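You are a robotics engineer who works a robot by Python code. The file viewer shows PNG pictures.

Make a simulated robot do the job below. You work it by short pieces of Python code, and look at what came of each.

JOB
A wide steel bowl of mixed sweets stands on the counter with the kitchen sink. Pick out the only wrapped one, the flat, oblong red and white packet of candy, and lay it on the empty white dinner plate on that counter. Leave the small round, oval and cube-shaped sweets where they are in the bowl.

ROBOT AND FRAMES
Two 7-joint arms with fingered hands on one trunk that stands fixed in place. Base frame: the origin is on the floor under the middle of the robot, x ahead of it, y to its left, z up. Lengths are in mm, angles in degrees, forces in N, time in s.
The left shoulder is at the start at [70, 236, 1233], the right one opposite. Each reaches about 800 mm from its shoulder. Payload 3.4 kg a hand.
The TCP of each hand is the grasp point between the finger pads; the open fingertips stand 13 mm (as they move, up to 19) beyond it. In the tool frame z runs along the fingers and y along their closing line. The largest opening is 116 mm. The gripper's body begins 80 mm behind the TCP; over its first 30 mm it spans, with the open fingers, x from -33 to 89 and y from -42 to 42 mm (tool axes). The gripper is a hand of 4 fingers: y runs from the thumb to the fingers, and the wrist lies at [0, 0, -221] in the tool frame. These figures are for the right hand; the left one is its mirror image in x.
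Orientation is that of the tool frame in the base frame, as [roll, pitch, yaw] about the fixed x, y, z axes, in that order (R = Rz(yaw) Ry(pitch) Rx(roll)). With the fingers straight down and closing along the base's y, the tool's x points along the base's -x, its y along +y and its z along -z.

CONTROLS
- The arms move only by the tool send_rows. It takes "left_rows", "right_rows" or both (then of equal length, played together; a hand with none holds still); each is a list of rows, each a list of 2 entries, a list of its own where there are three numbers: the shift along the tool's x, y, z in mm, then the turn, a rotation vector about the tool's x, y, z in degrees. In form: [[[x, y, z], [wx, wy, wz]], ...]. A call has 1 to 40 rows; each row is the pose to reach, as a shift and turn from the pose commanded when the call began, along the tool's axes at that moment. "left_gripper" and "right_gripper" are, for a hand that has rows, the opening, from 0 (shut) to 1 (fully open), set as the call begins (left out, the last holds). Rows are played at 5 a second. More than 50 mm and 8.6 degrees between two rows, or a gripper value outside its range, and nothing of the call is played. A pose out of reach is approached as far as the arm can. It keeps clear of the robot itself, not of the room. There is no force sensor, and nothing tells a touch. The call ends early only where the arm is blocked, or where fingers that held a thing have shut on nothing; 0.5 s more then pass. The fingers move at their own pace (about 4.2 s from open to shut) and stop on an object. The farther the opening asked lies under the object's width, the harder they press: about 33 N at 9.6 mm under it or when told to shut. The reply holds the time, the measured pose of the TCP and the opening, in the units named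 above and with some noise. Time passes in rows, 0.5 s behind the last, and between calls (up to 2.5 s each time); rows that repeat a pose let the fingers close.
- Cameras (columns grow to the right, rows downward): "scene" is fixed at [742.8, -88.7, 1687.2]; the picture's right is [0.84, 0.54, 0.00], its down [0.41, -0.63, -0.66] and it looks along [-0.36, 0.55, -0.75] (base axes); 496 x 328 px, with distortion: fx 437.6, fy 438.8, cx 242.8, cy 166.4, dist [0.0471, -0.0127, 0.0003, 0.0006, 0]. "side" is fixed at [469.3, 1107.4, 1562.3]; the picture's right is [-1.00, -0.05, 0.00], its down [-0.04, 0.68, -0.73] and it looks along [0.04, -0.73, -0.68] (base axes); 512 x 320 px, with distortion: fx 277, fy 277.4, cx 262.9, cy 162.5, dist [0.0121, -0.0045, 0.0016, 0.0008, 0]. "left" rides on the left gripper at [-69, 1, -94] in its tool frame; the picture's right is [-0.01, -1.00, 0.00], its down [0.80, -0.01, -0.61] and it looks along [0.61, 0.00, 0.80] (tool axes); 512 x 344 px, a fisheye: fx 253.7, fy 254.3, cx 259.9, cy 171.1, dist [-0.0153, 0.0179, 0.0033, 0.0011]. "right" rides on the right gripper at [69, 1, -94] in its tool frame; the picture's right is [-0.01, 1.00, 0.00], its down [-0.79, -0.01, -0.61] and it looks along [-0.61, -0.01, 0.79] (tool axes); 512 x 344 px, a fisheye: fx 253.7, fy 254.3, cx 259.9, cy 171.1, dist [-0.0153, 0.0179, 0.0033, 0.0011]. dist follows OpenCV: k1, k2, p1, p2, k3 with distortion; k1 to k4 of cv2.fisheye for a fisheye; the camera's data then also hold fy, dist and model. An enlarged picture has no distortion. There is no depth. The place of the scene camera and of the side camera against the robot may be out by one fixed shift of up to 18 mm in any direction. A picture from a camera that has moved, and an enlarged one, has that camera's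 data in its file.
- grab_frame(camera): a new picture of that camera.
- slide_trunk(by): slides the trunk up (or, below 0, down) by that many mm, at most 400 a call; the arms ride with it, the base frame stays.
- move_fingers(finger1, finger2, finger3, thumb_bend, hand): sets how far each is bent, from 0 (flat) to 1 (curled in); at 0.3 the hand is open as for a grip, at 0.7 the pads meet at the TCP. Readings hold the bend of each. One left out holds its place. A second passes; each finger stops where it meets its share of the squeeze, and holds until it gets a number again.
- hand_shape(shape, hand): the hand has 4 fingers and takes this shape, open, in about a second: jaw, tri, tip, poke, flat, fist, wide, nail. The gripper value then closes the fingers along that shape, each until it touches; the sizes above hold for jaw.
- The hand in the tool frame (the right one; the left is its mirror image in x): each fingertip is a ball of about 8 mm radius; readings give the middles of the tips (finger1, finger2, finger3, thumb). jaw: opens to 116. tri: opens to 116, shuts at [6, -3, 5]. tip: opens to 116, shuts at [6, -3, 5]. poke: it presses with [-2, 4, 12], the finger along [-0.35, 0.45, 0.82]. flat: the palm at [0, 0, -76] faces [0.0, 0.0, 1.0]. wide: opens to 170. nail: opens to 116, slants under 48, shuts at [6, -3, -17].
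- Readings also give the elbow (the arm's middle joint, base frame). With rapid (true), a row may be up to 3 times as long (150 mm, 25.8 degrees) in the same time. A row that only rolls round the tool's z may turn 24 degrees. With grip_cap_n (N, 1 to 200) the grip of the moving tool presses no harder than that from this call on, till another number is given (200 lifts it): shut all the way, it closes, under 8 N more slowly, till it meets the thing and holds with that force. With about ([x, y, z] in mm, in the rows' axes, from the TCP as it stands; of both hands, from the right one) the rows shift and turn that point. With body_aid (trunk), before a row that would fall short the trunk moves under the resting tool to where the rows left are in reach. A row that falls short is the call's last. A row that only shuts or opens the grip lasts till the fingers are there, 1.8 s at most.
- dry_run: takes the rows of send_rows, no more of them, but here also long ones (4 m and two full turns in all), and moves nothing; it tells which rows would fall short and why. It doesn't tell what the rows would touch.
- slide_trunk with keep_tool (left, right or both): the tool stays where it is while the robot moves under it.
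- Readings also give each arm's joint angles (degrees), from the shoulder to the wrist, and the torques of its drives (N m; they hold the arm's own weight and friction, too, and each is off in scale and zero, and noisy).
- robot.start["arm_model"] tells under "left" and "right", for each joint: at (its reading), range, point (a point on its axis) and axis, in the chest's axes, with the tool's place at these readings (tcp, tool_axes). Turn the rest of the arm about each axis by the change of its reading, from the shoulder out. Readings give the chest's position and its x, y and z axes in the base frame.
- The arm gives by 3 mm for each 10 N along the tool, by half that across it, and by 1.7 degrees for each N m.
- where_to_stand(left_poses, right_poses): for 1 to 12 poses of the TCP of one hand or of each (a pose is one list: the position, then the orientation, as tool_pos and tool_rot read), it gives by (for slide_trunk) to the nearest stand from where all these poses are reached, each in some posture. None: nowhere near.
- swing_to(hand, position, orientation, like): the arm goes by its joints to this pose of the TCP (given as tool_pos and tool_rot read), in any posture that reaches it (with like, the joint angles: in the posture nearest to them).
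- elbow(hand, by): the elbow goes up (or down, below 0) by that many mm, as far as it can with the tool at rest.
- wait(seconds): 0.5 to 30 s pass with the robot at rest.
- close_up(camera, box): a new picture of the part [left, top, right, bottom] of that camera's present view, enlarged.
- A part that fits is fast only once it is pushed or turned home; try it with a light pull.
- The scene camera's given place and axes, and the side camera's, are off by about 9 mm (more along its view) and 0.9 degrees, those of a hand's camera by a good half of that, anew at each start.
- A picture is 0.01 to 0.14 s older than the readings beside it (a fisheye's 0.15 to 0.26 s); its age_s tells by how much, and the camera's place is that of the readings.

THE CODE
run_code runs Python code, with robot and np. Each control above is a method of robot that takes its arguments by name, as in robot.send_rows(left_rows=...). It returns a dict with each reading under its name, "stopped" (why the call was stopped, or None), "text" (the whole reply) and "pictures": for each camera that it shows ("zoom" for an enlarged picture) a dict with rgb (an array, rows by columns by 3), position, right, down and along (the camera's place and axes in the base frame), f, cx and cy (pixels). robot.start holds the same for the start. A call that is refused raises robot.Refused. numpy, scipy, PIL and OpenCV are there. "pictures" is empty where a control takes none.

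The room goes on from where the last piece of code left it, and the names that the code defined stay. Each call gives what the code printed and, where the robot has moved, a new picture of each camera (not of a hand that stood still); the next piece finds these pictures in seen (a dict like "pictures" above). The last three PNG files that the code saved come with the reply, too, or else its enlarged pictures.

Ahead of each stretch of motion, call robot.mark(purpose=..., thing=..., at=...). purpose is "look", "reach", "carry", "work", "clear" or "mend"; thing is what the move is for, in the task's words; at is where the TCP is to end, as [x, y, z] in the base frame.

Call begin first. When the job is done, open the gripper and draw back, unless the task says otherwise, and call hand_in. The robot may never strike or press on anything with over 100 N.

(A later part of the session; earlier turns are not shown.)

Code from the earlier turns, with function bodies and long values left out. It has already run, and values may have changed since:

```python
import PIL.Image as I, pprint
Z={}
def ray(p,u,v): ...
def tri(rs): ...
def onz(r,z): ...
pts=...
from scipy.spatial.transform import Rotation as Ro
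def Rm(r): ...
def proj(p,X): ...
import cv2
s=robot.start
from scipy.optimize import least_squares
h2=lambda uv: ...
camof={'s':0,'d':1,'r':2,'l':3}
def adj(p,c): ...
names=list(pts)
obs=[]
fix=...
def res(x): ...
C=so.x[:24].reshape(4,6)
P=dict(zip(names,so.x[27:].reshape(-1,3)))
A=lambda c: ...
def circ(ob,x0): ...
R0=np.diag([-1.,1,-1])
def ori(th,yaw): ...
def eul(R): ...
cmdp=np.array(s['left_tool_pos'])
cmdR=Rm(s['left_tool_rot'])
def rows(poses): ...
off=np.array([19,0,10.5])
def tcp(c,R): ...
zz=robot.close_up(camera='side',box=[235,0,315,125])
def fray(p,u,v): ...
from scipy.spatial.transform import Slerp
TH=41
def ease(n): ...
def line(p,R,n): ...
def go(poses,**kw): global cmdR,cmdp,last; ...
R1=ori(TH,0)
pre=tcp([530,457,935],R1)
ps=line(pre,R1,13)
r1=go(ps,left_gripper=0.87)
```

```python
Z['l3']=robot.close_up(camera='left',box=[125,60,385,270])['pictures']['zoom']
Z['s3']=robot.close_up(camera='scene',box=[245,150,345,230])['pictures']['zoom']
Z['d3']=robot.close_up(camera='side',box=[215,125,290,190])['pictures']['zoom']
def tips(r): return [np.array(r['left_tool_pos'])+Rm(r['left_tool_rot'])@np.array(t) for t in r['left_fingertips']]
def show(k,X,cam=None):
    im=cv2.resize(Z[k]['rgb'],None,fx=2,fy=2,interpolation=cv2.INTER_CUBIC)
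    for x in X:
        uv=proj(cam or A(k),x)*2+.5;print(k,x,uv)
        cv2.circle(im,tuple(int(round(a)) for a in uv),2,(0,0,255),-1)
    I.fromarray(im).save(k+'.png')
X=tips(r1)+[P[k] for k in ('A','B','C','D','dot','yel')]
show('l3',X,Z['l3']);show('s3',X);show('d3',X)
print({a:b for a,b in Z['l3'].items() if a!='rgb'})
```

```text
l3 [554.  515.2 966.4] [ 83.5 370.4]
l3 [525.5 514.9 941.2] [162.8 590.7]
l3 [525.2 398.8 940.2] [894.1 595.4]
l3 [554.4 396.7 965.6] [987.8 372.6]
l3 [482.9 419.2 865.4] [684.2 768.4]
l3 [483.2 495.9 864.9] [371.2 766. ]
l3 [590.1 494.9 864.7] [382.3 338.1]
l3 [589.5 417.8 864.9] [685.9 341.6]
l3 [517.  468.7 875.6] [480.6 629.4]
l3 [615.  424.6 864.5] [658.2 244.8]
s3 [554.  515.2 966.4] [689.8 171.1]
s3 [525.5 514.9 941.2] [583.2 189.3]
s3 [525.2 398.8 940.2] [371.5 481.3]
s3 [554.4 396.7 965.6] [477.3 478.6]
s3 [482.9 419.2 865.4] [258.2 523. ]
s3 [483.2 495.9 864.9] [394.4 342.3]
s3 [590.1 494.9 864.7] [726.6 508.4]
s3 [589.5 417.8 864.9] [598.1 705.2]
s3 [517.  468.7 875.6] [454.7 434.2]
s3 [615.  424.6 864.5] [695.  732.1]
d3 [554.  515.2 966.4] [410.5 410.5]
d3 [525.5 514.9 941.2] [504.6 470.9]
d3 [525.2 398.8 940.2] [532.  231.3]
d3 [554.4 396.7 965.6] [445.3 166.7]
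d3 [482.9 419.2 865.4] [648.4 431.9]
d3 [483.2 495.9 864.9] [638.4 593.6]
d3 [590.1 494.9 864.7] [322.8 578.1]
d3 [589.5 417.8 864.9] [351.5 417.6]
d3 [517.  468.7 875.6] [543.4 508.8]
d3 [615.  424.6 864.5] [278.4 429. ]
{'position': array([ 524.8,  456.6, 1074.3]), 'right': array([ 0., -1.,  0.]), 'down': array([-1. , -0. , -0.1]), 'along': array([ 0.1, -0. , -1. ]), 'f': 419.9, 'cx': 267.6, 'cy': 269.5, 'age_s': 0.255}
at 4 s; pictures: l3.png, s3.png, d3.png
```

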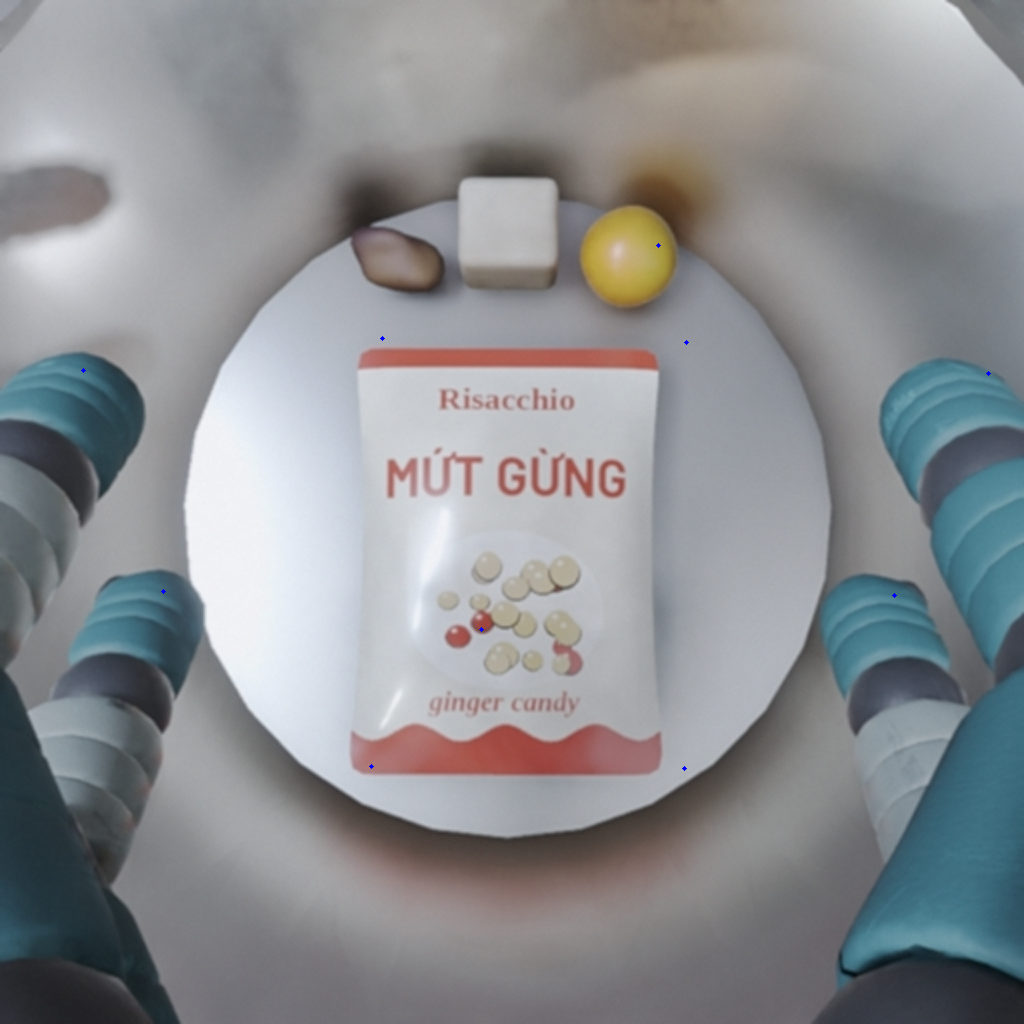

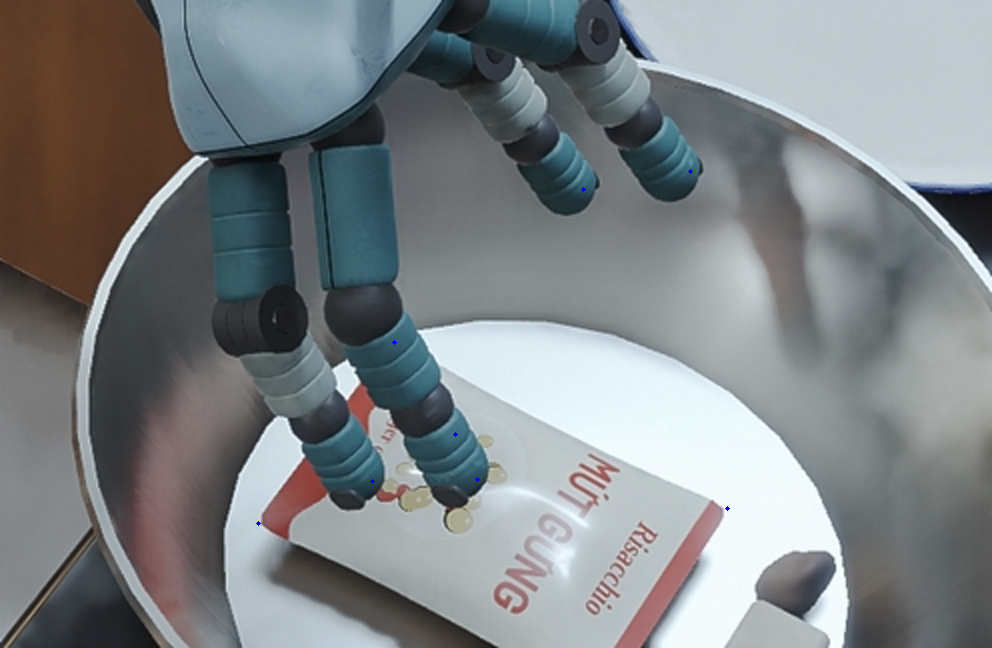

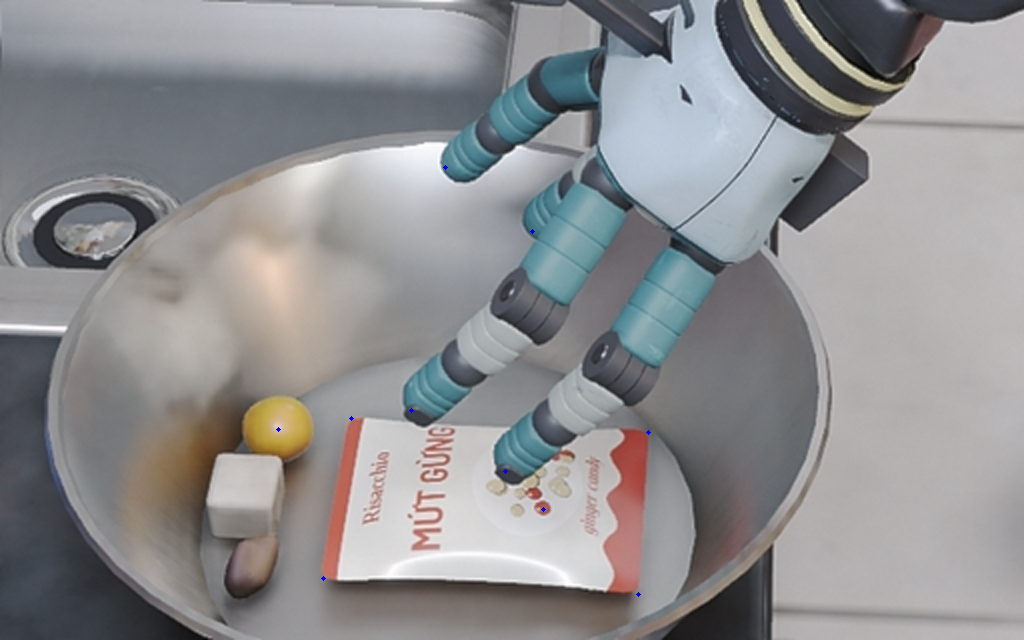

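```python
for k,uv in {'A':(662,775),'B':(350,774),'C':(359,348),'D':(658,349),'dot':(457,636),'dot2':(482,622),'dot3':(564,572),'yel':(629,256),'brown':(398,259)}.items(): obs.append((k,'l3',h2(uv)))
T=tips(r1)
fix+= [(X,'s3',h2(uv)) for X,uv in zip(T,[(671,172),(568,187),(356,477),(459,475)])]
fix+= [(X,'d3',h2(uv)) for X,uv in zip(T,[(425,399),(516,457),(543,218),(461,162)])]
fix+= [(X,'l3',h2(uv)) for X,uv in zip(T,[(77,413),(149,620),(876,624),(948,420)])]
def F(p): return np.c_[p['right'],p['down'],p['along']]
def cam(c,C):
    cc=C[camof[c[0]]]
    if c[0]=='l':
        M=F(Z[c])@F(Z['lp']).T;cc=np.r_[M@cc[:3],M@cc[3:]]
    return adj(Z[c],cc)
tz={'sf':R0[:,2],'df':R0[:,2],'sf2':R0[:,2],'s3':R1[:,2],'d3':R1[:,2],'l3':R1[:,2]}
def res(x):
    C=x[:24].reshape(4,6);sh=x[24:27];P=dict(zip(names,x[28:].reshape(-1,3)));r=[]
    for k,c,uv in obs:
        o,d=ray(cam(c,C),*uv);r+=list(np.cross(P[k]-o,d)/0.8)
    for X,c,uv in fix:
        o,d=ray(cam(c,C),*uv);r+=list(np.cross(X+tz[c]*x[27]-o,d)/1.2)
    for i in range(4):
        r+=list((C[i,:3]-(sh if i<2 else 0))/(5.5 if i<2 else 3))+list(C[i,3:]/(.55 if i<2 else .3))
    return np.array(r+list(sh/8)+[x[27]/3])
def solve():
    global C,P
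    so=least_squares(res,np.r_[np.zeros(28),np.tile([530,450,870],len(names))]);C=so.x[:24].reshape(4,6);print(C,so.x[24:28],so.cost)
    P=dict(zip(names,so.x[28:].reshape(-1,3)));print(P);print('mid',sum(P[k] for k in 'ABCD')/4)
solve()
A=lambda c:cam(c,C)
rimo={'s':[(81,150),(225,29),(410,185),(265,298),(120,68),(340,65),(372,255),(130,250)],'d':[(87,160),(260,36),(426,150),(250,274),(130,238),(380,72)],'r':[(501,175),(420,103),(300,128),(362,372)],'lp':[(172,0),(245,170),(440,333),(360,309)]}
flo={'s2':[h2(a) for a in [(109,310),(450,43),(844,370),(700,125),(200,125),(170,500),(775,550)]],'d2':[h2(a) for a in [(560,97),(931,390),(126,400),(780,165),(330,143)]],'r2':[h2(a) for a in [(640,145),(833,310),(740,545)]],'lp':[(324,80),(440,285),(350,200)],'l3':[h2(a) for a in [(184,510),(831,510),(508,838)]]}
plo={'sp':[(96,150),(220,54),(408,185),(285,279),(340,88),(130,84),(370,252)],'dp':[(118,170),(255,38),(390,155),(245,287),(160,256),(345,66)],'lp':[(210,305),(259,240),(100,253),(0,146)]}
print('rim',circ(rimo,[540,450,950,120])[0]);print('floor',circ(flo,[540,450,860,80]));print('plate',circ(plo,[540,650,870,90])[0])
zc=sum(P[k] for k in 'ABCD')[2]/4
print(onz(ray(A('l3'),*h2((363,550))),zc),onz(ray(A('l3'),*h2((652,550))),zc))
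```

```text
[[ 8.3 -7.   1.7  0.3 -0.3 -0. ]
 [-1.5 11.   5.9  0.8  0.8  0.1]
 [ 5.3 -2.5  1.3 -0.1 -0.4 -0.4]
 [ 4.4 -2.7  2.4  0.2 -0.4  0.2]] [ 2.8  1.6  3.1 -3.2] 28.499182174750846
{'A': array([484. , 421.5, 864.8]), 'B': array([484. , 499.2, 864.2]), 'C': array([592.4, 499.1, 863.8]), 'D': array([592.2, 421.1, 864. ]), 'yel': array([617.8, 428.5, 863.5]), 'dot': array([518.4, 471.9, 874.9]), 'dot2': array([521.9, 465.7, 875.9]), 'dot3': array([534.1, 446. , 875.7]), 'brown': array([618.5, 490.9, 858.7])}
mid [538.1 460.2 864.2]
rim [553.7 460.2 924.3 131.5]
floor (array([552.9, 460.8, 850.8,  88.2]), array([-0.3,  0.2, -0.1, -0.2,  0.4,  0.6,  0.1,  1. , -0.1, -0.3, -1.5,
       -0.1, -0.7, -0. ,  0.1, -0.5, -0.1,  1. , -0.1,  0.3,  0.4]))
plate [544.5 725.4 866.1  99.9]
[539.7 497.2 864.2] [540.3 423.2 864.2]
at 4 s; pictures: none, as the robot has not moved
```

```python
off=np.array([19,0,5.])
g=tcp([539.3,460.4,861.5],R1)
robot.mark(purpose='reach',thing='red and white packet of candy',at=[float(a) for a in g])
r2=go(line(g,R1,8))
print(tips(r2))
def views(tag,sb,db,lb=[110,70,400,320]):
    for c,k,b in (('left','l',lb),('scene','s',sb),('side','d',db)):
        Z[k+tag]=robot.close_up(camera=c,box=b)['pictures']['zoom'];show(k+tag,[])
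views('4',[245,170,345,255],[215,140,290,200])
```

```text
clock: 6.0
left_tool_pos: [551.1, 457.7, 880.3]
left_tool_rot: [-180.0, 41.2, 179.9]
left_width: 102.4
left_shape: jaw
left_bend: [0.36, 0.36, 0.36, 0.34]
left_fingertips: [[-19.4, 58.6, 4.8], [18.6, 58.3, 4.9], [19.4, -57.8, 5.4], [-19.4, -59.9, 5.6]]
left_joint angles: [9.8, 71.1, -27.6, 93.0, -124.0, 34.7, -69.8]
left_joint torques: [5.9, 7.34, 4.17, 1.12, -0.13, -0.45, -0.01]
left_elbow: [112.5, 491.1, 1139.6]
right_tool_pos: [480.9, 18.7, 1195.8]
right_tool_rot: [-179.9, -0.1, -179.9]
right_width: 115.9
right_shape: jaw
right_bend: [0.3, 0.3, 0.3, 0.3]
right_fingertips: [[18.9, 65.6, 4.5], [-18.7, 65.2, 4.5], [-18.7, -66.4, 5.2], [19.1, -65.9, 5.4]]
right_joint angles: [105.2, 4.6, -75.8, 66.5, -81.7, 109.9, 155.3]
right_joint torques: [12.36, 0.88, 4.03, -0.36, 0.19, 0.2, 0.02]
right_elbow: [331.5, -232.5, 1310.3]
left joints allow a turn about the tool's z of: [110.0, -300.0]
trunk travel left (down, up): [-740.0, 200.0]
chest position: [3.1, 1.4, 1233.2]
chest axes: [[1.0, 0.0, -0.0027], [0.0, 1.0, -0.0017], [0.0027, 0.0017, 1.0]]
stopped None
[array([569. , 516.3, 889.5]), array([540.4, 516. , 864.4]), array([540. , 399.9, 863.5]), array([569.3, 397.8, 888.9])]
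at 6 s; pictures: scene, left, side, l4.png, s4.png, d4.png
```

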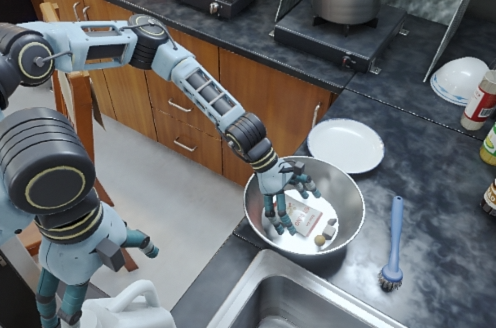

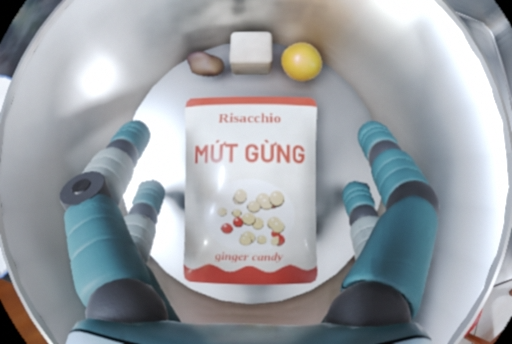

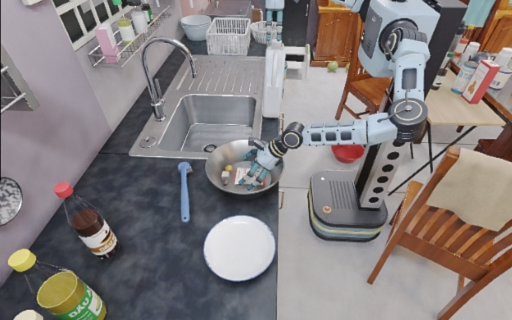

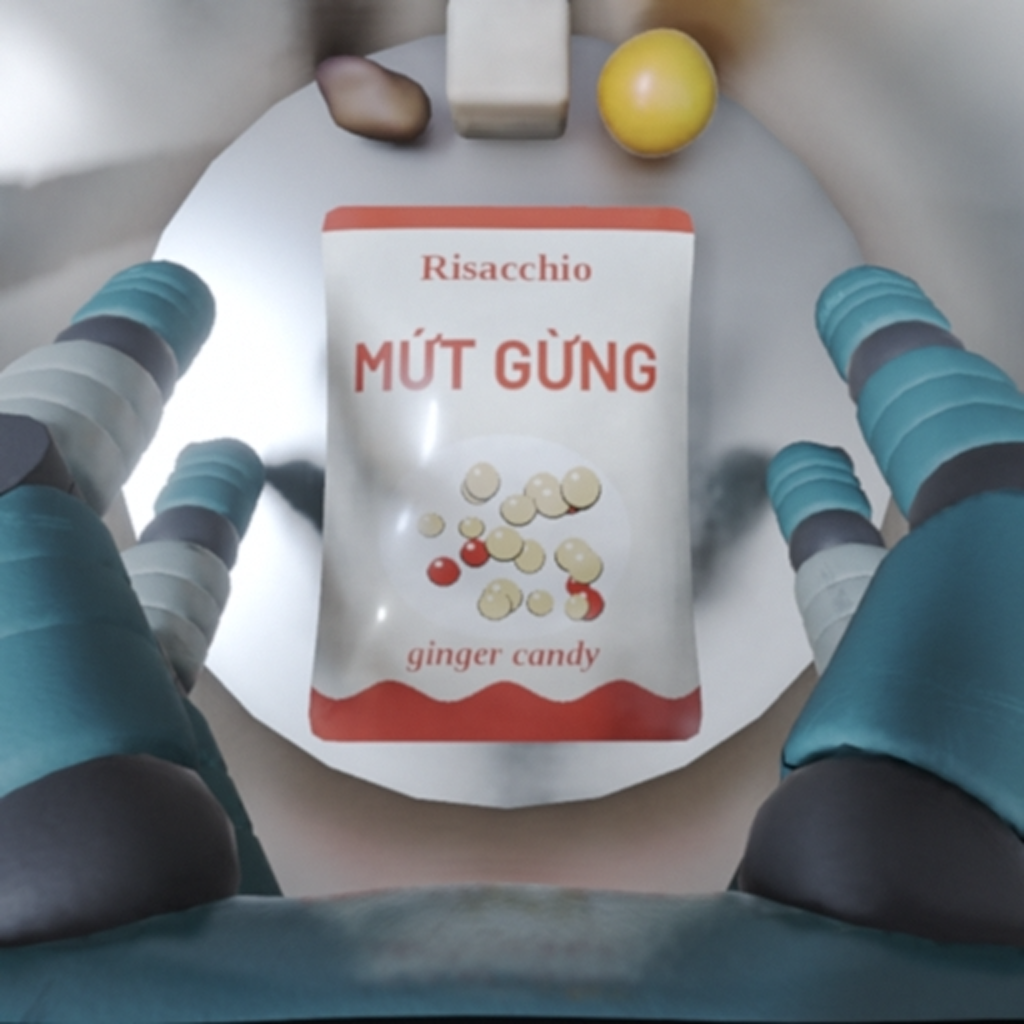

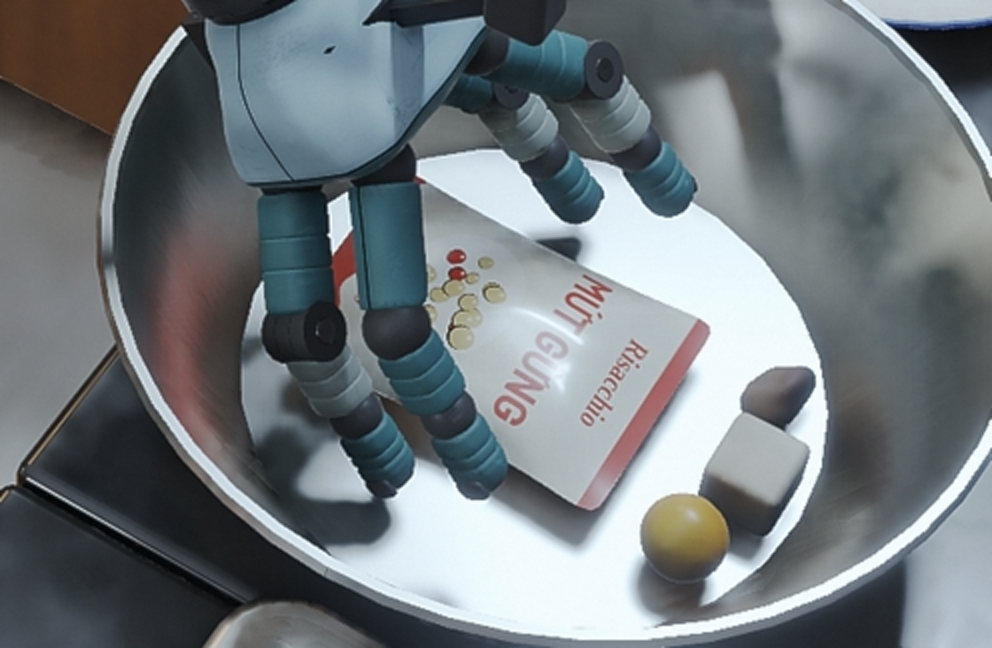

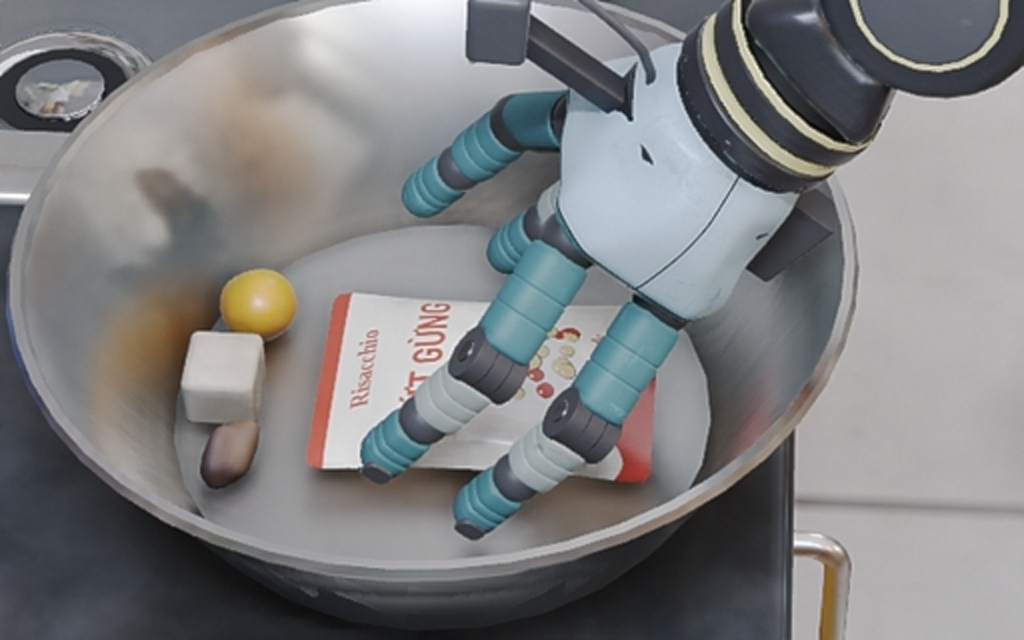

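```python
for k,uv in {'A':(704,741),'B':(308,741),'C':(324,206),'D':(692,207),'dot':(443,571),'dot2':(474,552),'dot3':(580,487),'yel':(657,92)}.items(): obs.append((k,'l4',h2(uv)))
T=tips(r2)
tp={'s4':[(667,188),(576,195),(385,466),(477,468)],'d4':[(384,456),(477,510),(508,251),(424,196)],'l4':[(162,310),(222,477),(810,481),(868,315)]}
for c in tp:
    tz[c]=R1[:,2];fix+=[(X,c,h2(uv)) for X,uv in zip(T,tp[c])]
solve()
for i in range(4):
    x,e=tri([ray(A(c),*h2(tp[c][i])) for c in tp]);print(i,x,np.array(e),T[i])
print('floor',circ(flo,[540,450,860,80])[0]);print('plate',circ(plo,[540,650,870,90])[0]);print(g)
```

```text
[[ 5.9 -7.1  9.6 -0.  -1.   0.1]
 [-6.7 13.   8.1  1.  -0.1 -0. ]
 [ 7.1 -4.8  0.5 -0.3 -0.8 -0.4]
 [ 3.6 -4.4 -0.   0.3 -1.2  0. ]] [-0.3  2.4  7.2  2. ] 81.60063013289295
{'A': array([489.1, 420.8, 858.9]), 'B': array([489. , 499.2, 858.4]), 'C': array([598.3, 498.9, 859.7]), 'D': array([598.1, 420.6, 859.7]), 'yel': array([623.8, 428. , 859.4]), 'dot': array([523.7, 471.6, 869.8]), 'dot2': array([527.2, 465.5, 870.7]), 'dot3': array([539.4, 445.7, 870.7]), 'brown': array([624.5, 490.5, 854.6])}
mid [543.6 459.9 859.2]
0 [569.6 517.  887.2] [0.7 0.4 0.5] [569.  516.3 889.5]
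1 [541.9 516.8 863.1] [0.7 0.2 0.6] [540.4 516.  864.4]
2 [541.6 399.6 861.9] [0.9 0.2 0.7] [540.  399.9 863.5]
3 [569.5 399.1 886.2] [0.7 0.2 0.7] [569.3 397.8 888.9]
floor [558.8 460.4 845.5  89.2]
plate [550.3 726.8 861.9 100.4]
[550.4 460.4 877.7]
at 6 s; pictures: none, as the robot has not moved
```

```python
Cn=C.copy();obs_all,fix_all=list(obs),list(fix)
obs=[o for o in obs_all if o[1]!='l4'];fix=[f for f in fix_all if f[1][1:]!='4']
solve();Co=C.copy()
for CC in (Co,Cn):
    print('--')
    for i in range(4):
        x,e=tri([ray(cam(c,CC),*h2(tp[c][i])) for c in ('s4','d4')]);print(i,x,np.array(e),T[i])
    print('packet',np.mean([tri([ray(cam(c,CC),*h2(uv)) for c,uv in zip(('s2','d2'),pts[k])])[0] for k in 'ABCD'],0))
    for i,(a,b) in enumerate(zip([(671,172),(568,187),(356,477),(459,475)],[(425,399),(516,457),(543,218),(461,162)])):
        print('pre',tri([ray(cam('s3',CC),*h2(a)),ray(cam('d3',CC),*h2(b))])[0],tips(r1)[i])
for c in ('l3','l4'):
    oo=[o for o in obs_all if o[1]==c]
    def f(x):
        p=adj(A(c),np.r_[x,0,0,0]);return np.concatenate([proj(p,P[k])-uv for k,_,uv in oo])
    o=least_squares(f,np.zeros(3));print(c,o.x,o.fun,Z[c]['position'],Z[c]['f'])
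print(robot.grab_frame(camera='left')['text'])
```

```text
[[ 8.3 -7.   1.7  0.3 -0.3 -0. ]
 [-1.5 11.   5.9  0.8  0.8  0.1]
 [ 5.3 -2.5  1.3 -0.1 -0.4 -0.4]
 [ 4.4 -2.7  2.4  0.2 -0.4  0.2]] [ 2.8  1.6  3.1 -3.2] 28.499182174750846
{'A': array([484. , 421.5, 864.8]), 'B': array([484. , 499.2, 864.2]), 'C': array([592.4, 499.1, 863.8]), 'D': array([592.2, 421.1, 864. ]), 'yel': array([617.8, 428.5, 863.5]), 'dot': array([518.4, 471.9, 874.9]), 'dot2': array([521.9, 465.7, 875.9]), 'dot3': array([534.1, 446. , 875.7]), 'brown': array([618.5, 490.9, 858.7])}
mid [538.1 460.2 864.2]
--
0 [564.1 517.4 891.5] [0.5 0.5] [569.  516.3 889.5]
1 [536.3 517.3 868.3] [0.3 0.3] [540.4 516.  864.4]
2 [535.9 400.1 867.1] [0.7 0.7] [540.  399.9 863.5]
3 [563.9 399.6 890.4] [0.6 0.6] [569.3 397.8 888.9]
packet [538.2 460.4 864.1]
pre [551.7 514.7 968.4] [554.  515.2 966.4]
pre [523.6 514.7 944.3] [525.5 514.9 941.2]
pre [523.6 397.9 944. ] [525.2 398.8 940.2]
pre [551.8 397.2 967.1] [554.4 396.7 965.6]
--
0 [569.4 517.2 887.3] [0.5 0.5] [569.  516.3 889.5]
1 [541.6 517.2 863.3] [0.4 0.4] [540.4 516.  864.4]
2 [541.2 399.4 862. ] [0.6 0.6] [540.  399.9 863.5]
3 [569.1 399.  886.1] [0.4 0.4] [569.3 397.8 888.9]
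packet [543.6 460.  859.1]
pre [555.8 514.6 965. ] [554.  515.2 966.4]
pre [527.8 514.6 940.1] [525.5 514.9 941.2]
pre [527.7 397.4 939.7] [525.2 398.8 940.2]
pre [555.8 396.8 963.5] [554.4 396.7 965.6]
l3 [ 0.  -0.1 -1. ] [-1.   0.  -0.6 -0.8  0.4 -0.2  0.9  1.1 -0.3  0.2 -0.   0.   0.2 -0.1
  1.   0.1 -0.6 -0.4] [ 524.8  456.6 1074.3] 419.9
l4 [-4.1 -1.3  3. ] [-1.6  0.3 -0.7 -1.1  0.1 -0.8  1.8  0.9 -0.9 -0.   0.1  0.4  0.4  0.
  1.1  0.4] [540.4 459.6 996.5] 342.5
taken
at 6 s; pictures: none, as the robot has not moved
```

```python
g2=g+[2.3,1.8,-5.5]
robot.mark(purpose='reach',thing='red and white packet of candy',at=[float(a) for a in g2])
r3=go(line(g2,R1,2)+[(g2,R1)]*5,left_gripper=0.5,grip_cap_n=10)
print(tips(r3))
views('5',[245,170,345,255],[215,140,290,200])
```

```text
clock: 7.9
left_tool_pos: [552.0, 462.2, 873.8]
left_tool_rot: [-180.0, 41.2, 179.9]
left_width: 61.8
left_shape: jaw
left_bend: [0.5, 0.46, 0.46, 0.5]
left_fingertips: [[-19.6, 37.2, 3.8], [19.1, 42.9, 4.8], [18.4, -42.7, 3.7], [-18.7, -37.4, 4.8]]
left_joint angles: [10.4, 70.1, -28.1, 91.4, -123.7, 34.3, -71.2]
left_joint torques: [5.25, 8.14, 4.52, 1.32, -0.17, -0.49, 0.03]
left_elbow: [110.8, 491.1, 1136.0]
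right_tool_pos: [480.9, 18.8, 1195.7]
right_tool_rot: [-179.9, -0.1, -179.9]
right_width: 115.9
right_shape: jaw
right_bend: [0.3, 0.3, 0.3, 0.3]
right_fingertips: [[18.9, 65.6, 4.5], [-18.7, 65.2, 4.5], [-18.7, -66.4, 5.2], [19.1, -65.9, 5.4]]
right_joint angles: [105.2, 4.5, -75.8, 66.5, -81.7, 109.9, 155.3]
right_joint torques: [12.18, 2.21, 3.94, -0.25, 0.14, 0.16, 0.02]
right_elbow: [331.5, -232.5, 1310.3]
left joints allow a turn about the tool's z of: [110.0, -300.0]
trunk travel left (down, up): [-740.0, 200.0]
chest position: [3.1, 1.4, 1233.1]
chest axes: [[1.0, 0.0, -0.0027], [0.0, 1.0, -0.0017], [0.0027, 0.0017, 1.0]]
stopped None
[array([569.3, 499.4, 883.9]), array([540.9, 505.1, 857.6]), array([540.5, 419.5, 858.9]), array([569.2, 424.8, 882.5])]
at 8 s; pictures: scene, left, side, l5.png, s5.png, d5.png
```

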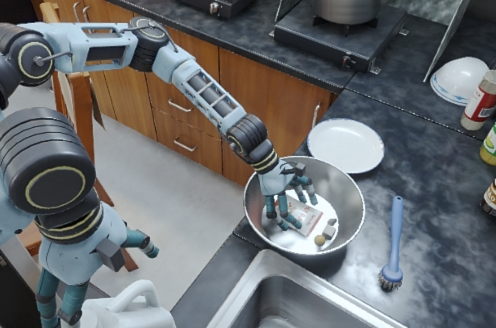

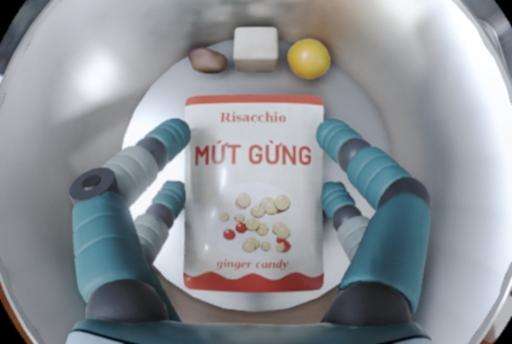

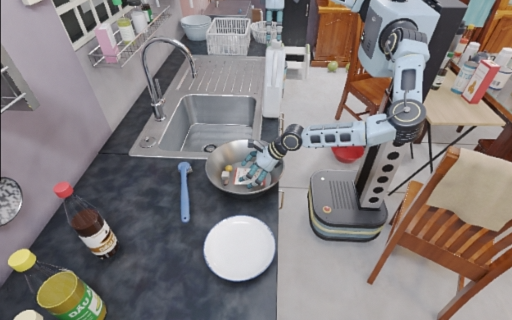

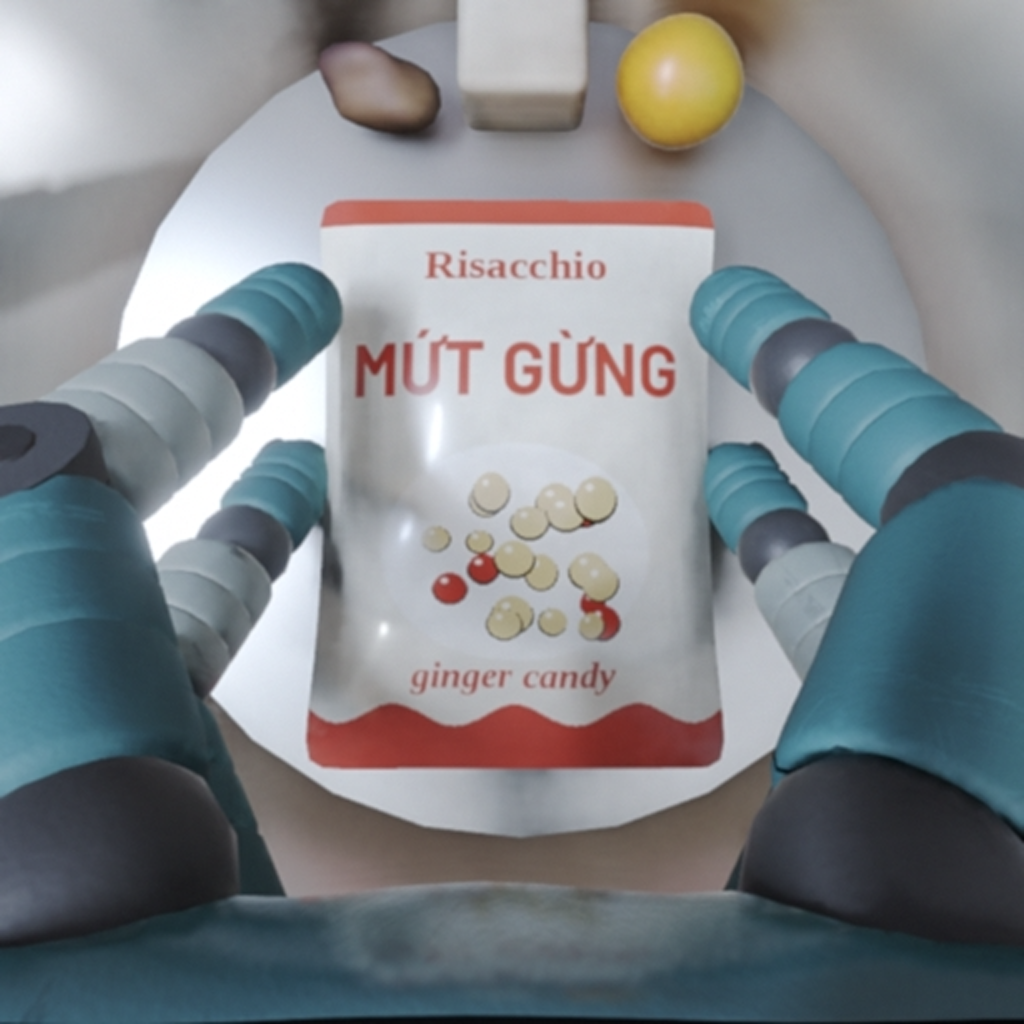

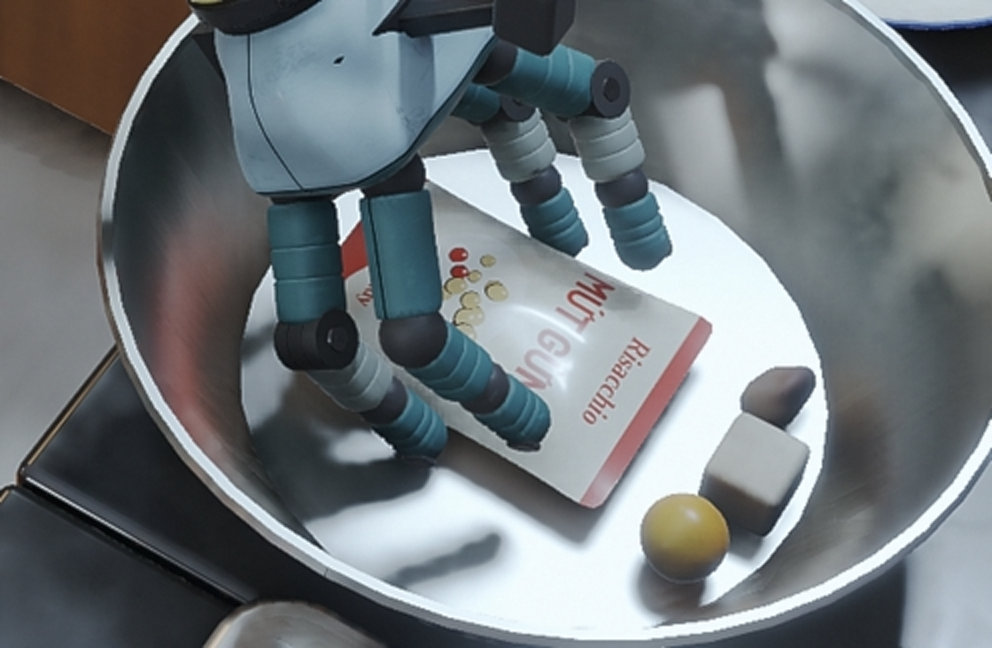

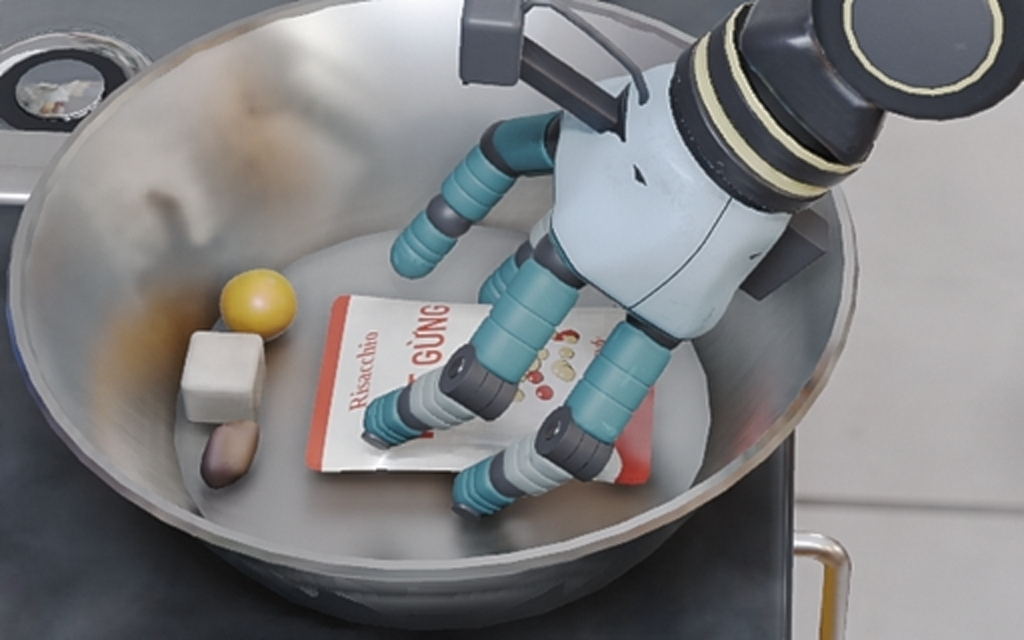

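```python
R2=ori(TH,45)
pl=tcp([541,719,864],R2)
robot.mark(purpose='carry',thing='red and white packet of candy',at=[float(a) for a in pl])
up=g2+[-3,8,108]
r4=go(line(up,R1,9))
print(tips(r4))
views('6',[245,140,355,255],[210,125,290,200])
```

```text
clock: 10.4
left_tool_pos: [549.5, 469.1, 983.6]
left_tool_rot: [-180.0, 41.2, 179.9]
left_width: 61.7
left_shape: jaw
left_bend: [0.5, 0.46, 0.46, 0.5]
left_fingertips: [[-19.6, 37.2, 3.8], [19.1, 42.9, 4.8], [19.4, -41.7, 5.0], [-18.7, -37.4, 4.8]]
left_joint angles: [11.9, 84.9, -22.4, 101.1, -110.4, 40.8, -70.0]
left_joint torques: [5.72, 7.98, 5.12, 0.39, -0.1, -0.63, -0.03]
left_elbow: [100.2, 508.1, 1200.7]
right_tool_pos: [481.0, 18.9, 1195.7]
right_tool_rot: [-179.9, -0.1, -179.9]
right_width: 115.9
right_shape: jaw
right_bend: [0.3, 0.3, 0.3, 0.3]
right_fingertips: [[18.9, 65.6, 4.5], [-18.7, 65.2, 4.5], [-18.7, -66.4, 5.2], [19.1, -65.9, 5.4]]
right_joint angles: [105.2, 4.6, -75.8, 66.5, -81.7, 109.9, 155.3]
right_joint torques: [12.13, 1.31, 3.96, -0.33, 0.18, 0.2, -0.06]
right_elbow: [331.5, -232.5, 1310.3]
left joints allow a turn about the tool's z of: [100.0, -290.0]
trunk travel left (down, up): [-740.0, 200.0]
chest position: [3.2, 1.6, 1233.2]
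chest axes: [[1.0, 0.0, -0.0028], [0.0, 1.0, -0.0019], [0.0028, 0.0019, 1.0]]
stopped None
[array([566.8, 506.3, 993.7]), array([538.4, 512. , 967.4]), array([538.1, 427.4, 967.1]), array([566.7, 431.7, 992.3])]
at 10 s; pictures: scene, left, side, l6.png, s6.png, d6.png
```

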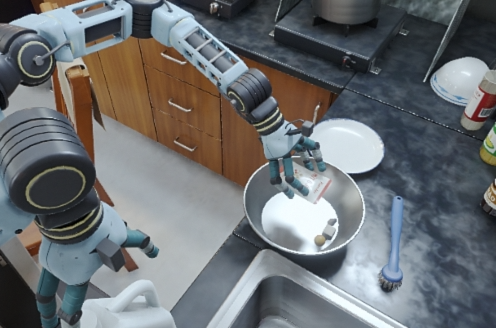

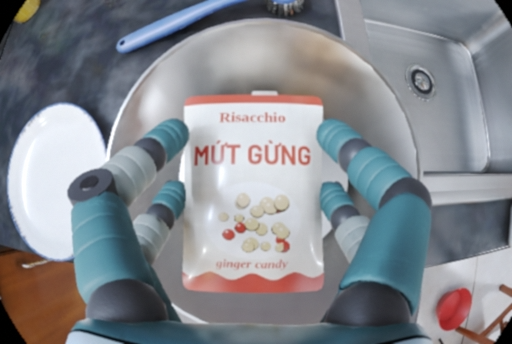

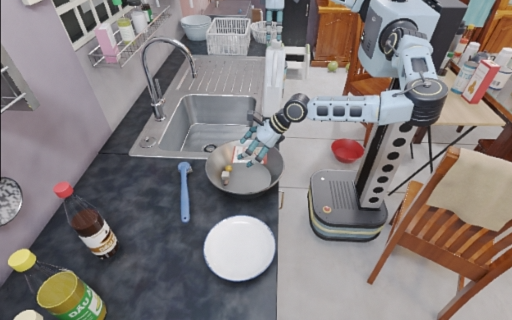

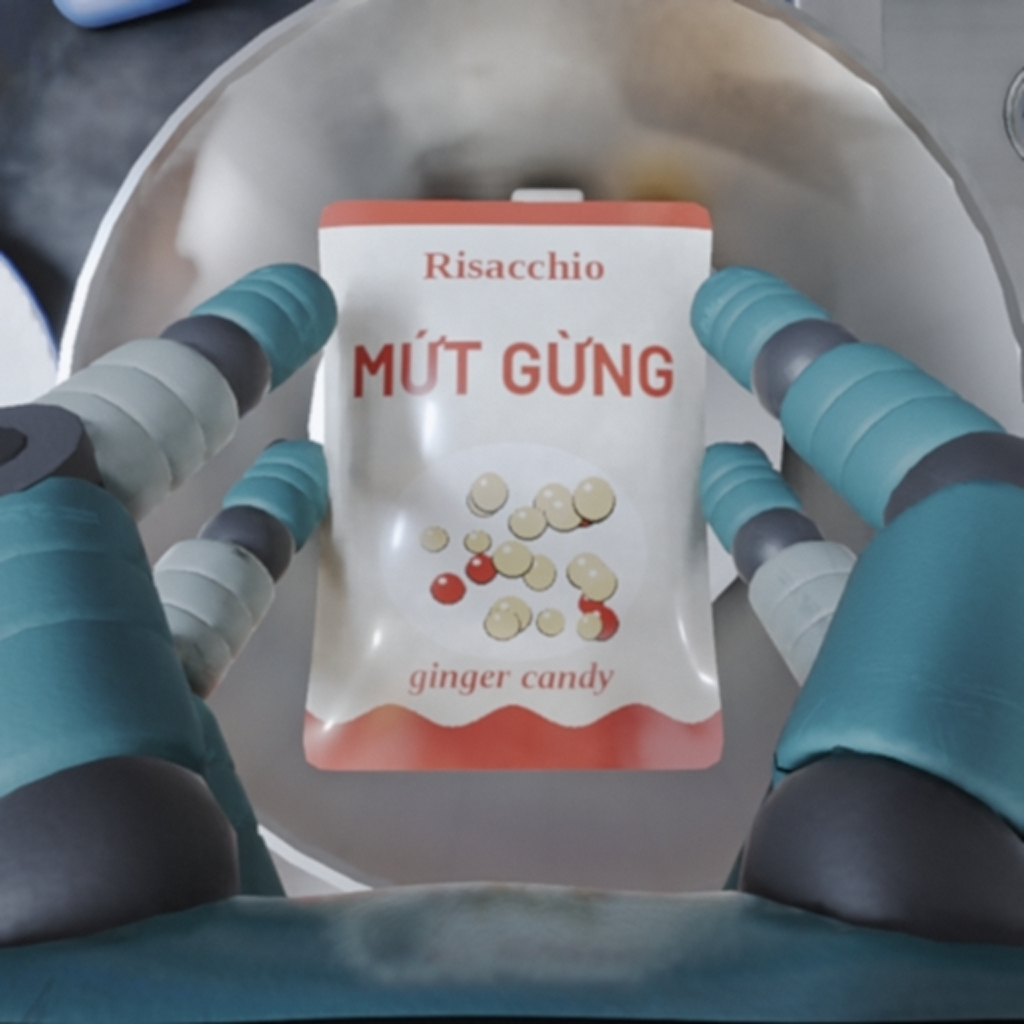

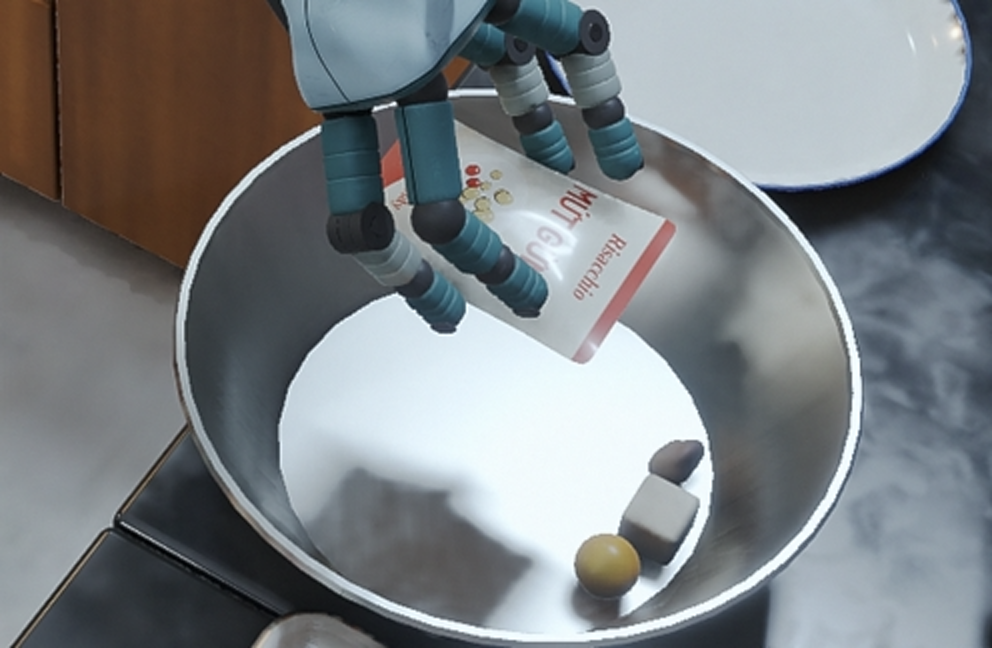

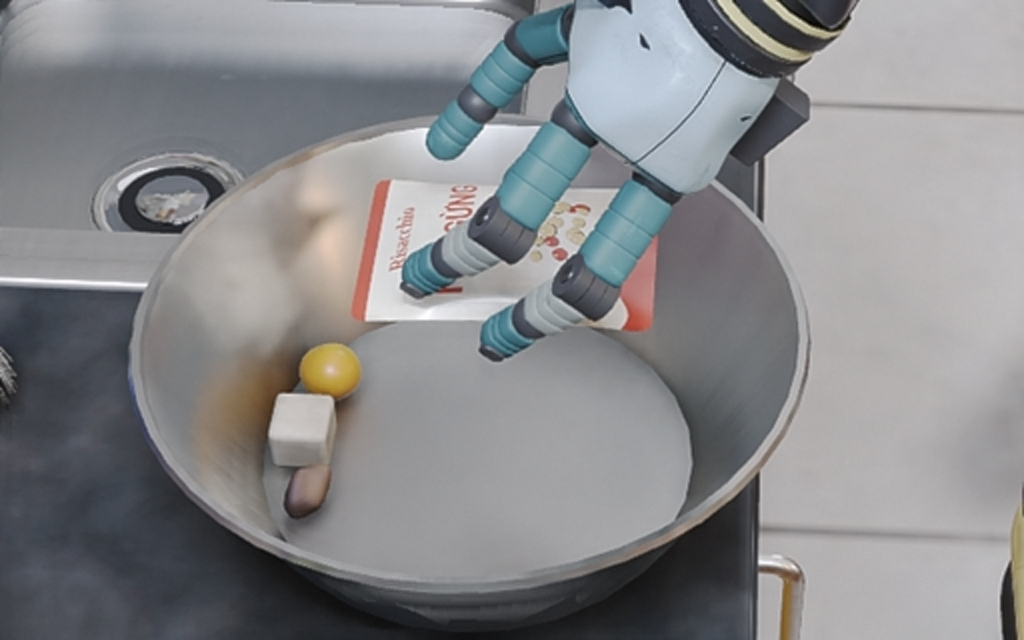

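```python
c0=cmdp+cmdR@off
B=[c0,np.array([539,620,972.]),np.array([542,724,985.]),np.array([542,720,882.])]
ps=[]
for t in ease(16):
    c=(1-t)**3*B[0]+3*t*(1-t)**2*B[1]+3*t*t*(1-t)*B[2]+t**3*B[3]
    R=ori(TH,45*(1-(1-t)**1.8));ps.append((tcp(c,R),R));print(c,end=' ')
d=robot.dry_run(left_rows=rows(ps+[(tcp([542,720,857],R2),R2)]))['text'];print(d)
if 'every row' in d:
    robot.mark(purpose='carry',thing='red and white packet of candy',at=[float(a) for a in tcp([542,720,860],R2)])
    r5=go(ps);print(tips(r5))
    views('7',[295,100,395,185],[195,205,290,290],[70,20,440,330])
```

```text
[538.6 475.2 964.3] [538.7 489.3 965. ] [538.8 510.5 966.2] [539.  536.8 967.7] [539.2 566.3 968.9] [539.6 596.7 969.3] [540.  626.1 968.1] [540.5 652.8 964.6] [540.9 675.5 958.3] [541.3 693.3 948.8] [541.6 706.1 936.5] [541.8 714.2 922.2] [541.9 718.4 907.6] [542.  719.9 894.6] [542.  720.1 885.4] [542. 720. 882.] every row is in reach
left fingertips at the last pose, as now bent (base frame): [[535.0, 765.0, 884.0], [511.0, 749.0, 858.0], [571.0, 689.0, 858.0], [588.0, 713.0, 883.0]]
clock: 14.8
left_tool_pos: [549.5, 727.3, 900.2]
left_tool_rot: [-179.7, 41.0, -135.1]
left_width: 61.7
left_shape: jaw
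left_bend: [0.5, 0.46, 0.46, 0.5]
left_fingertips: [[-19.6, 37.2, 3.8], [18.8, 42.2, 5.0], [19.4, -41.7, 5.0], [-18.7, -37.4, 4.8]]
left_joint angles: [40.3, 56.6, -27.4, 40.0, -134.5, 42.7, -66.3]
left_joint torques: [7.37, 8.12, 2.72, 2.09, -0.15, -0.47, 0.07]
left_elbow: [196.1, 459.7, 1126.7]
right_tool_pos: [480.9, 18.9, 1195.8]
right_tool_rot: [-179.9, -0.1, -179.9]
right_width: 115.9
right_shape: jaw
right_bend: [0.3, 0.3, 0.3, 0.3]
right_fingertips: [[18.9, 65.6, 4.5], [-18.7, 65.2, 4.5], [-18.7, -66.4, 5.2], [19.1, -65.9, 5.4]]
right_joint angles: [105.2, 4.7, -75.7, 66.7, -81.6, 109.9, 155.4]
right_joint torques: [12.32, 1.33, 4.23, -0.11, 0.18, 0.18, 0.03]
right_elbow: [332.6, -231.4, 1313.5]
left joints allow a turn about the tool's z of: [110.0, -250.0]
trunk travel left (down, up): [-740.0, 200.0]
chest position: [3.7, 2.6, 1233.2]
chest axes: [[1.0, 0.0, -0.003], [0.0, 1.0, -0.0022], [0.003, 0.0022, 1.0]]
stopped None
[array([535.6, 765.9, 910. ]), array([512.1, 749.6, 883.9]), array([570.8, 689.6, 883.9]), array([588.1, 712.9, 909. ])]
at 15 s; pictures: scene, left, side, l7.png, s7.png, d7.png
```

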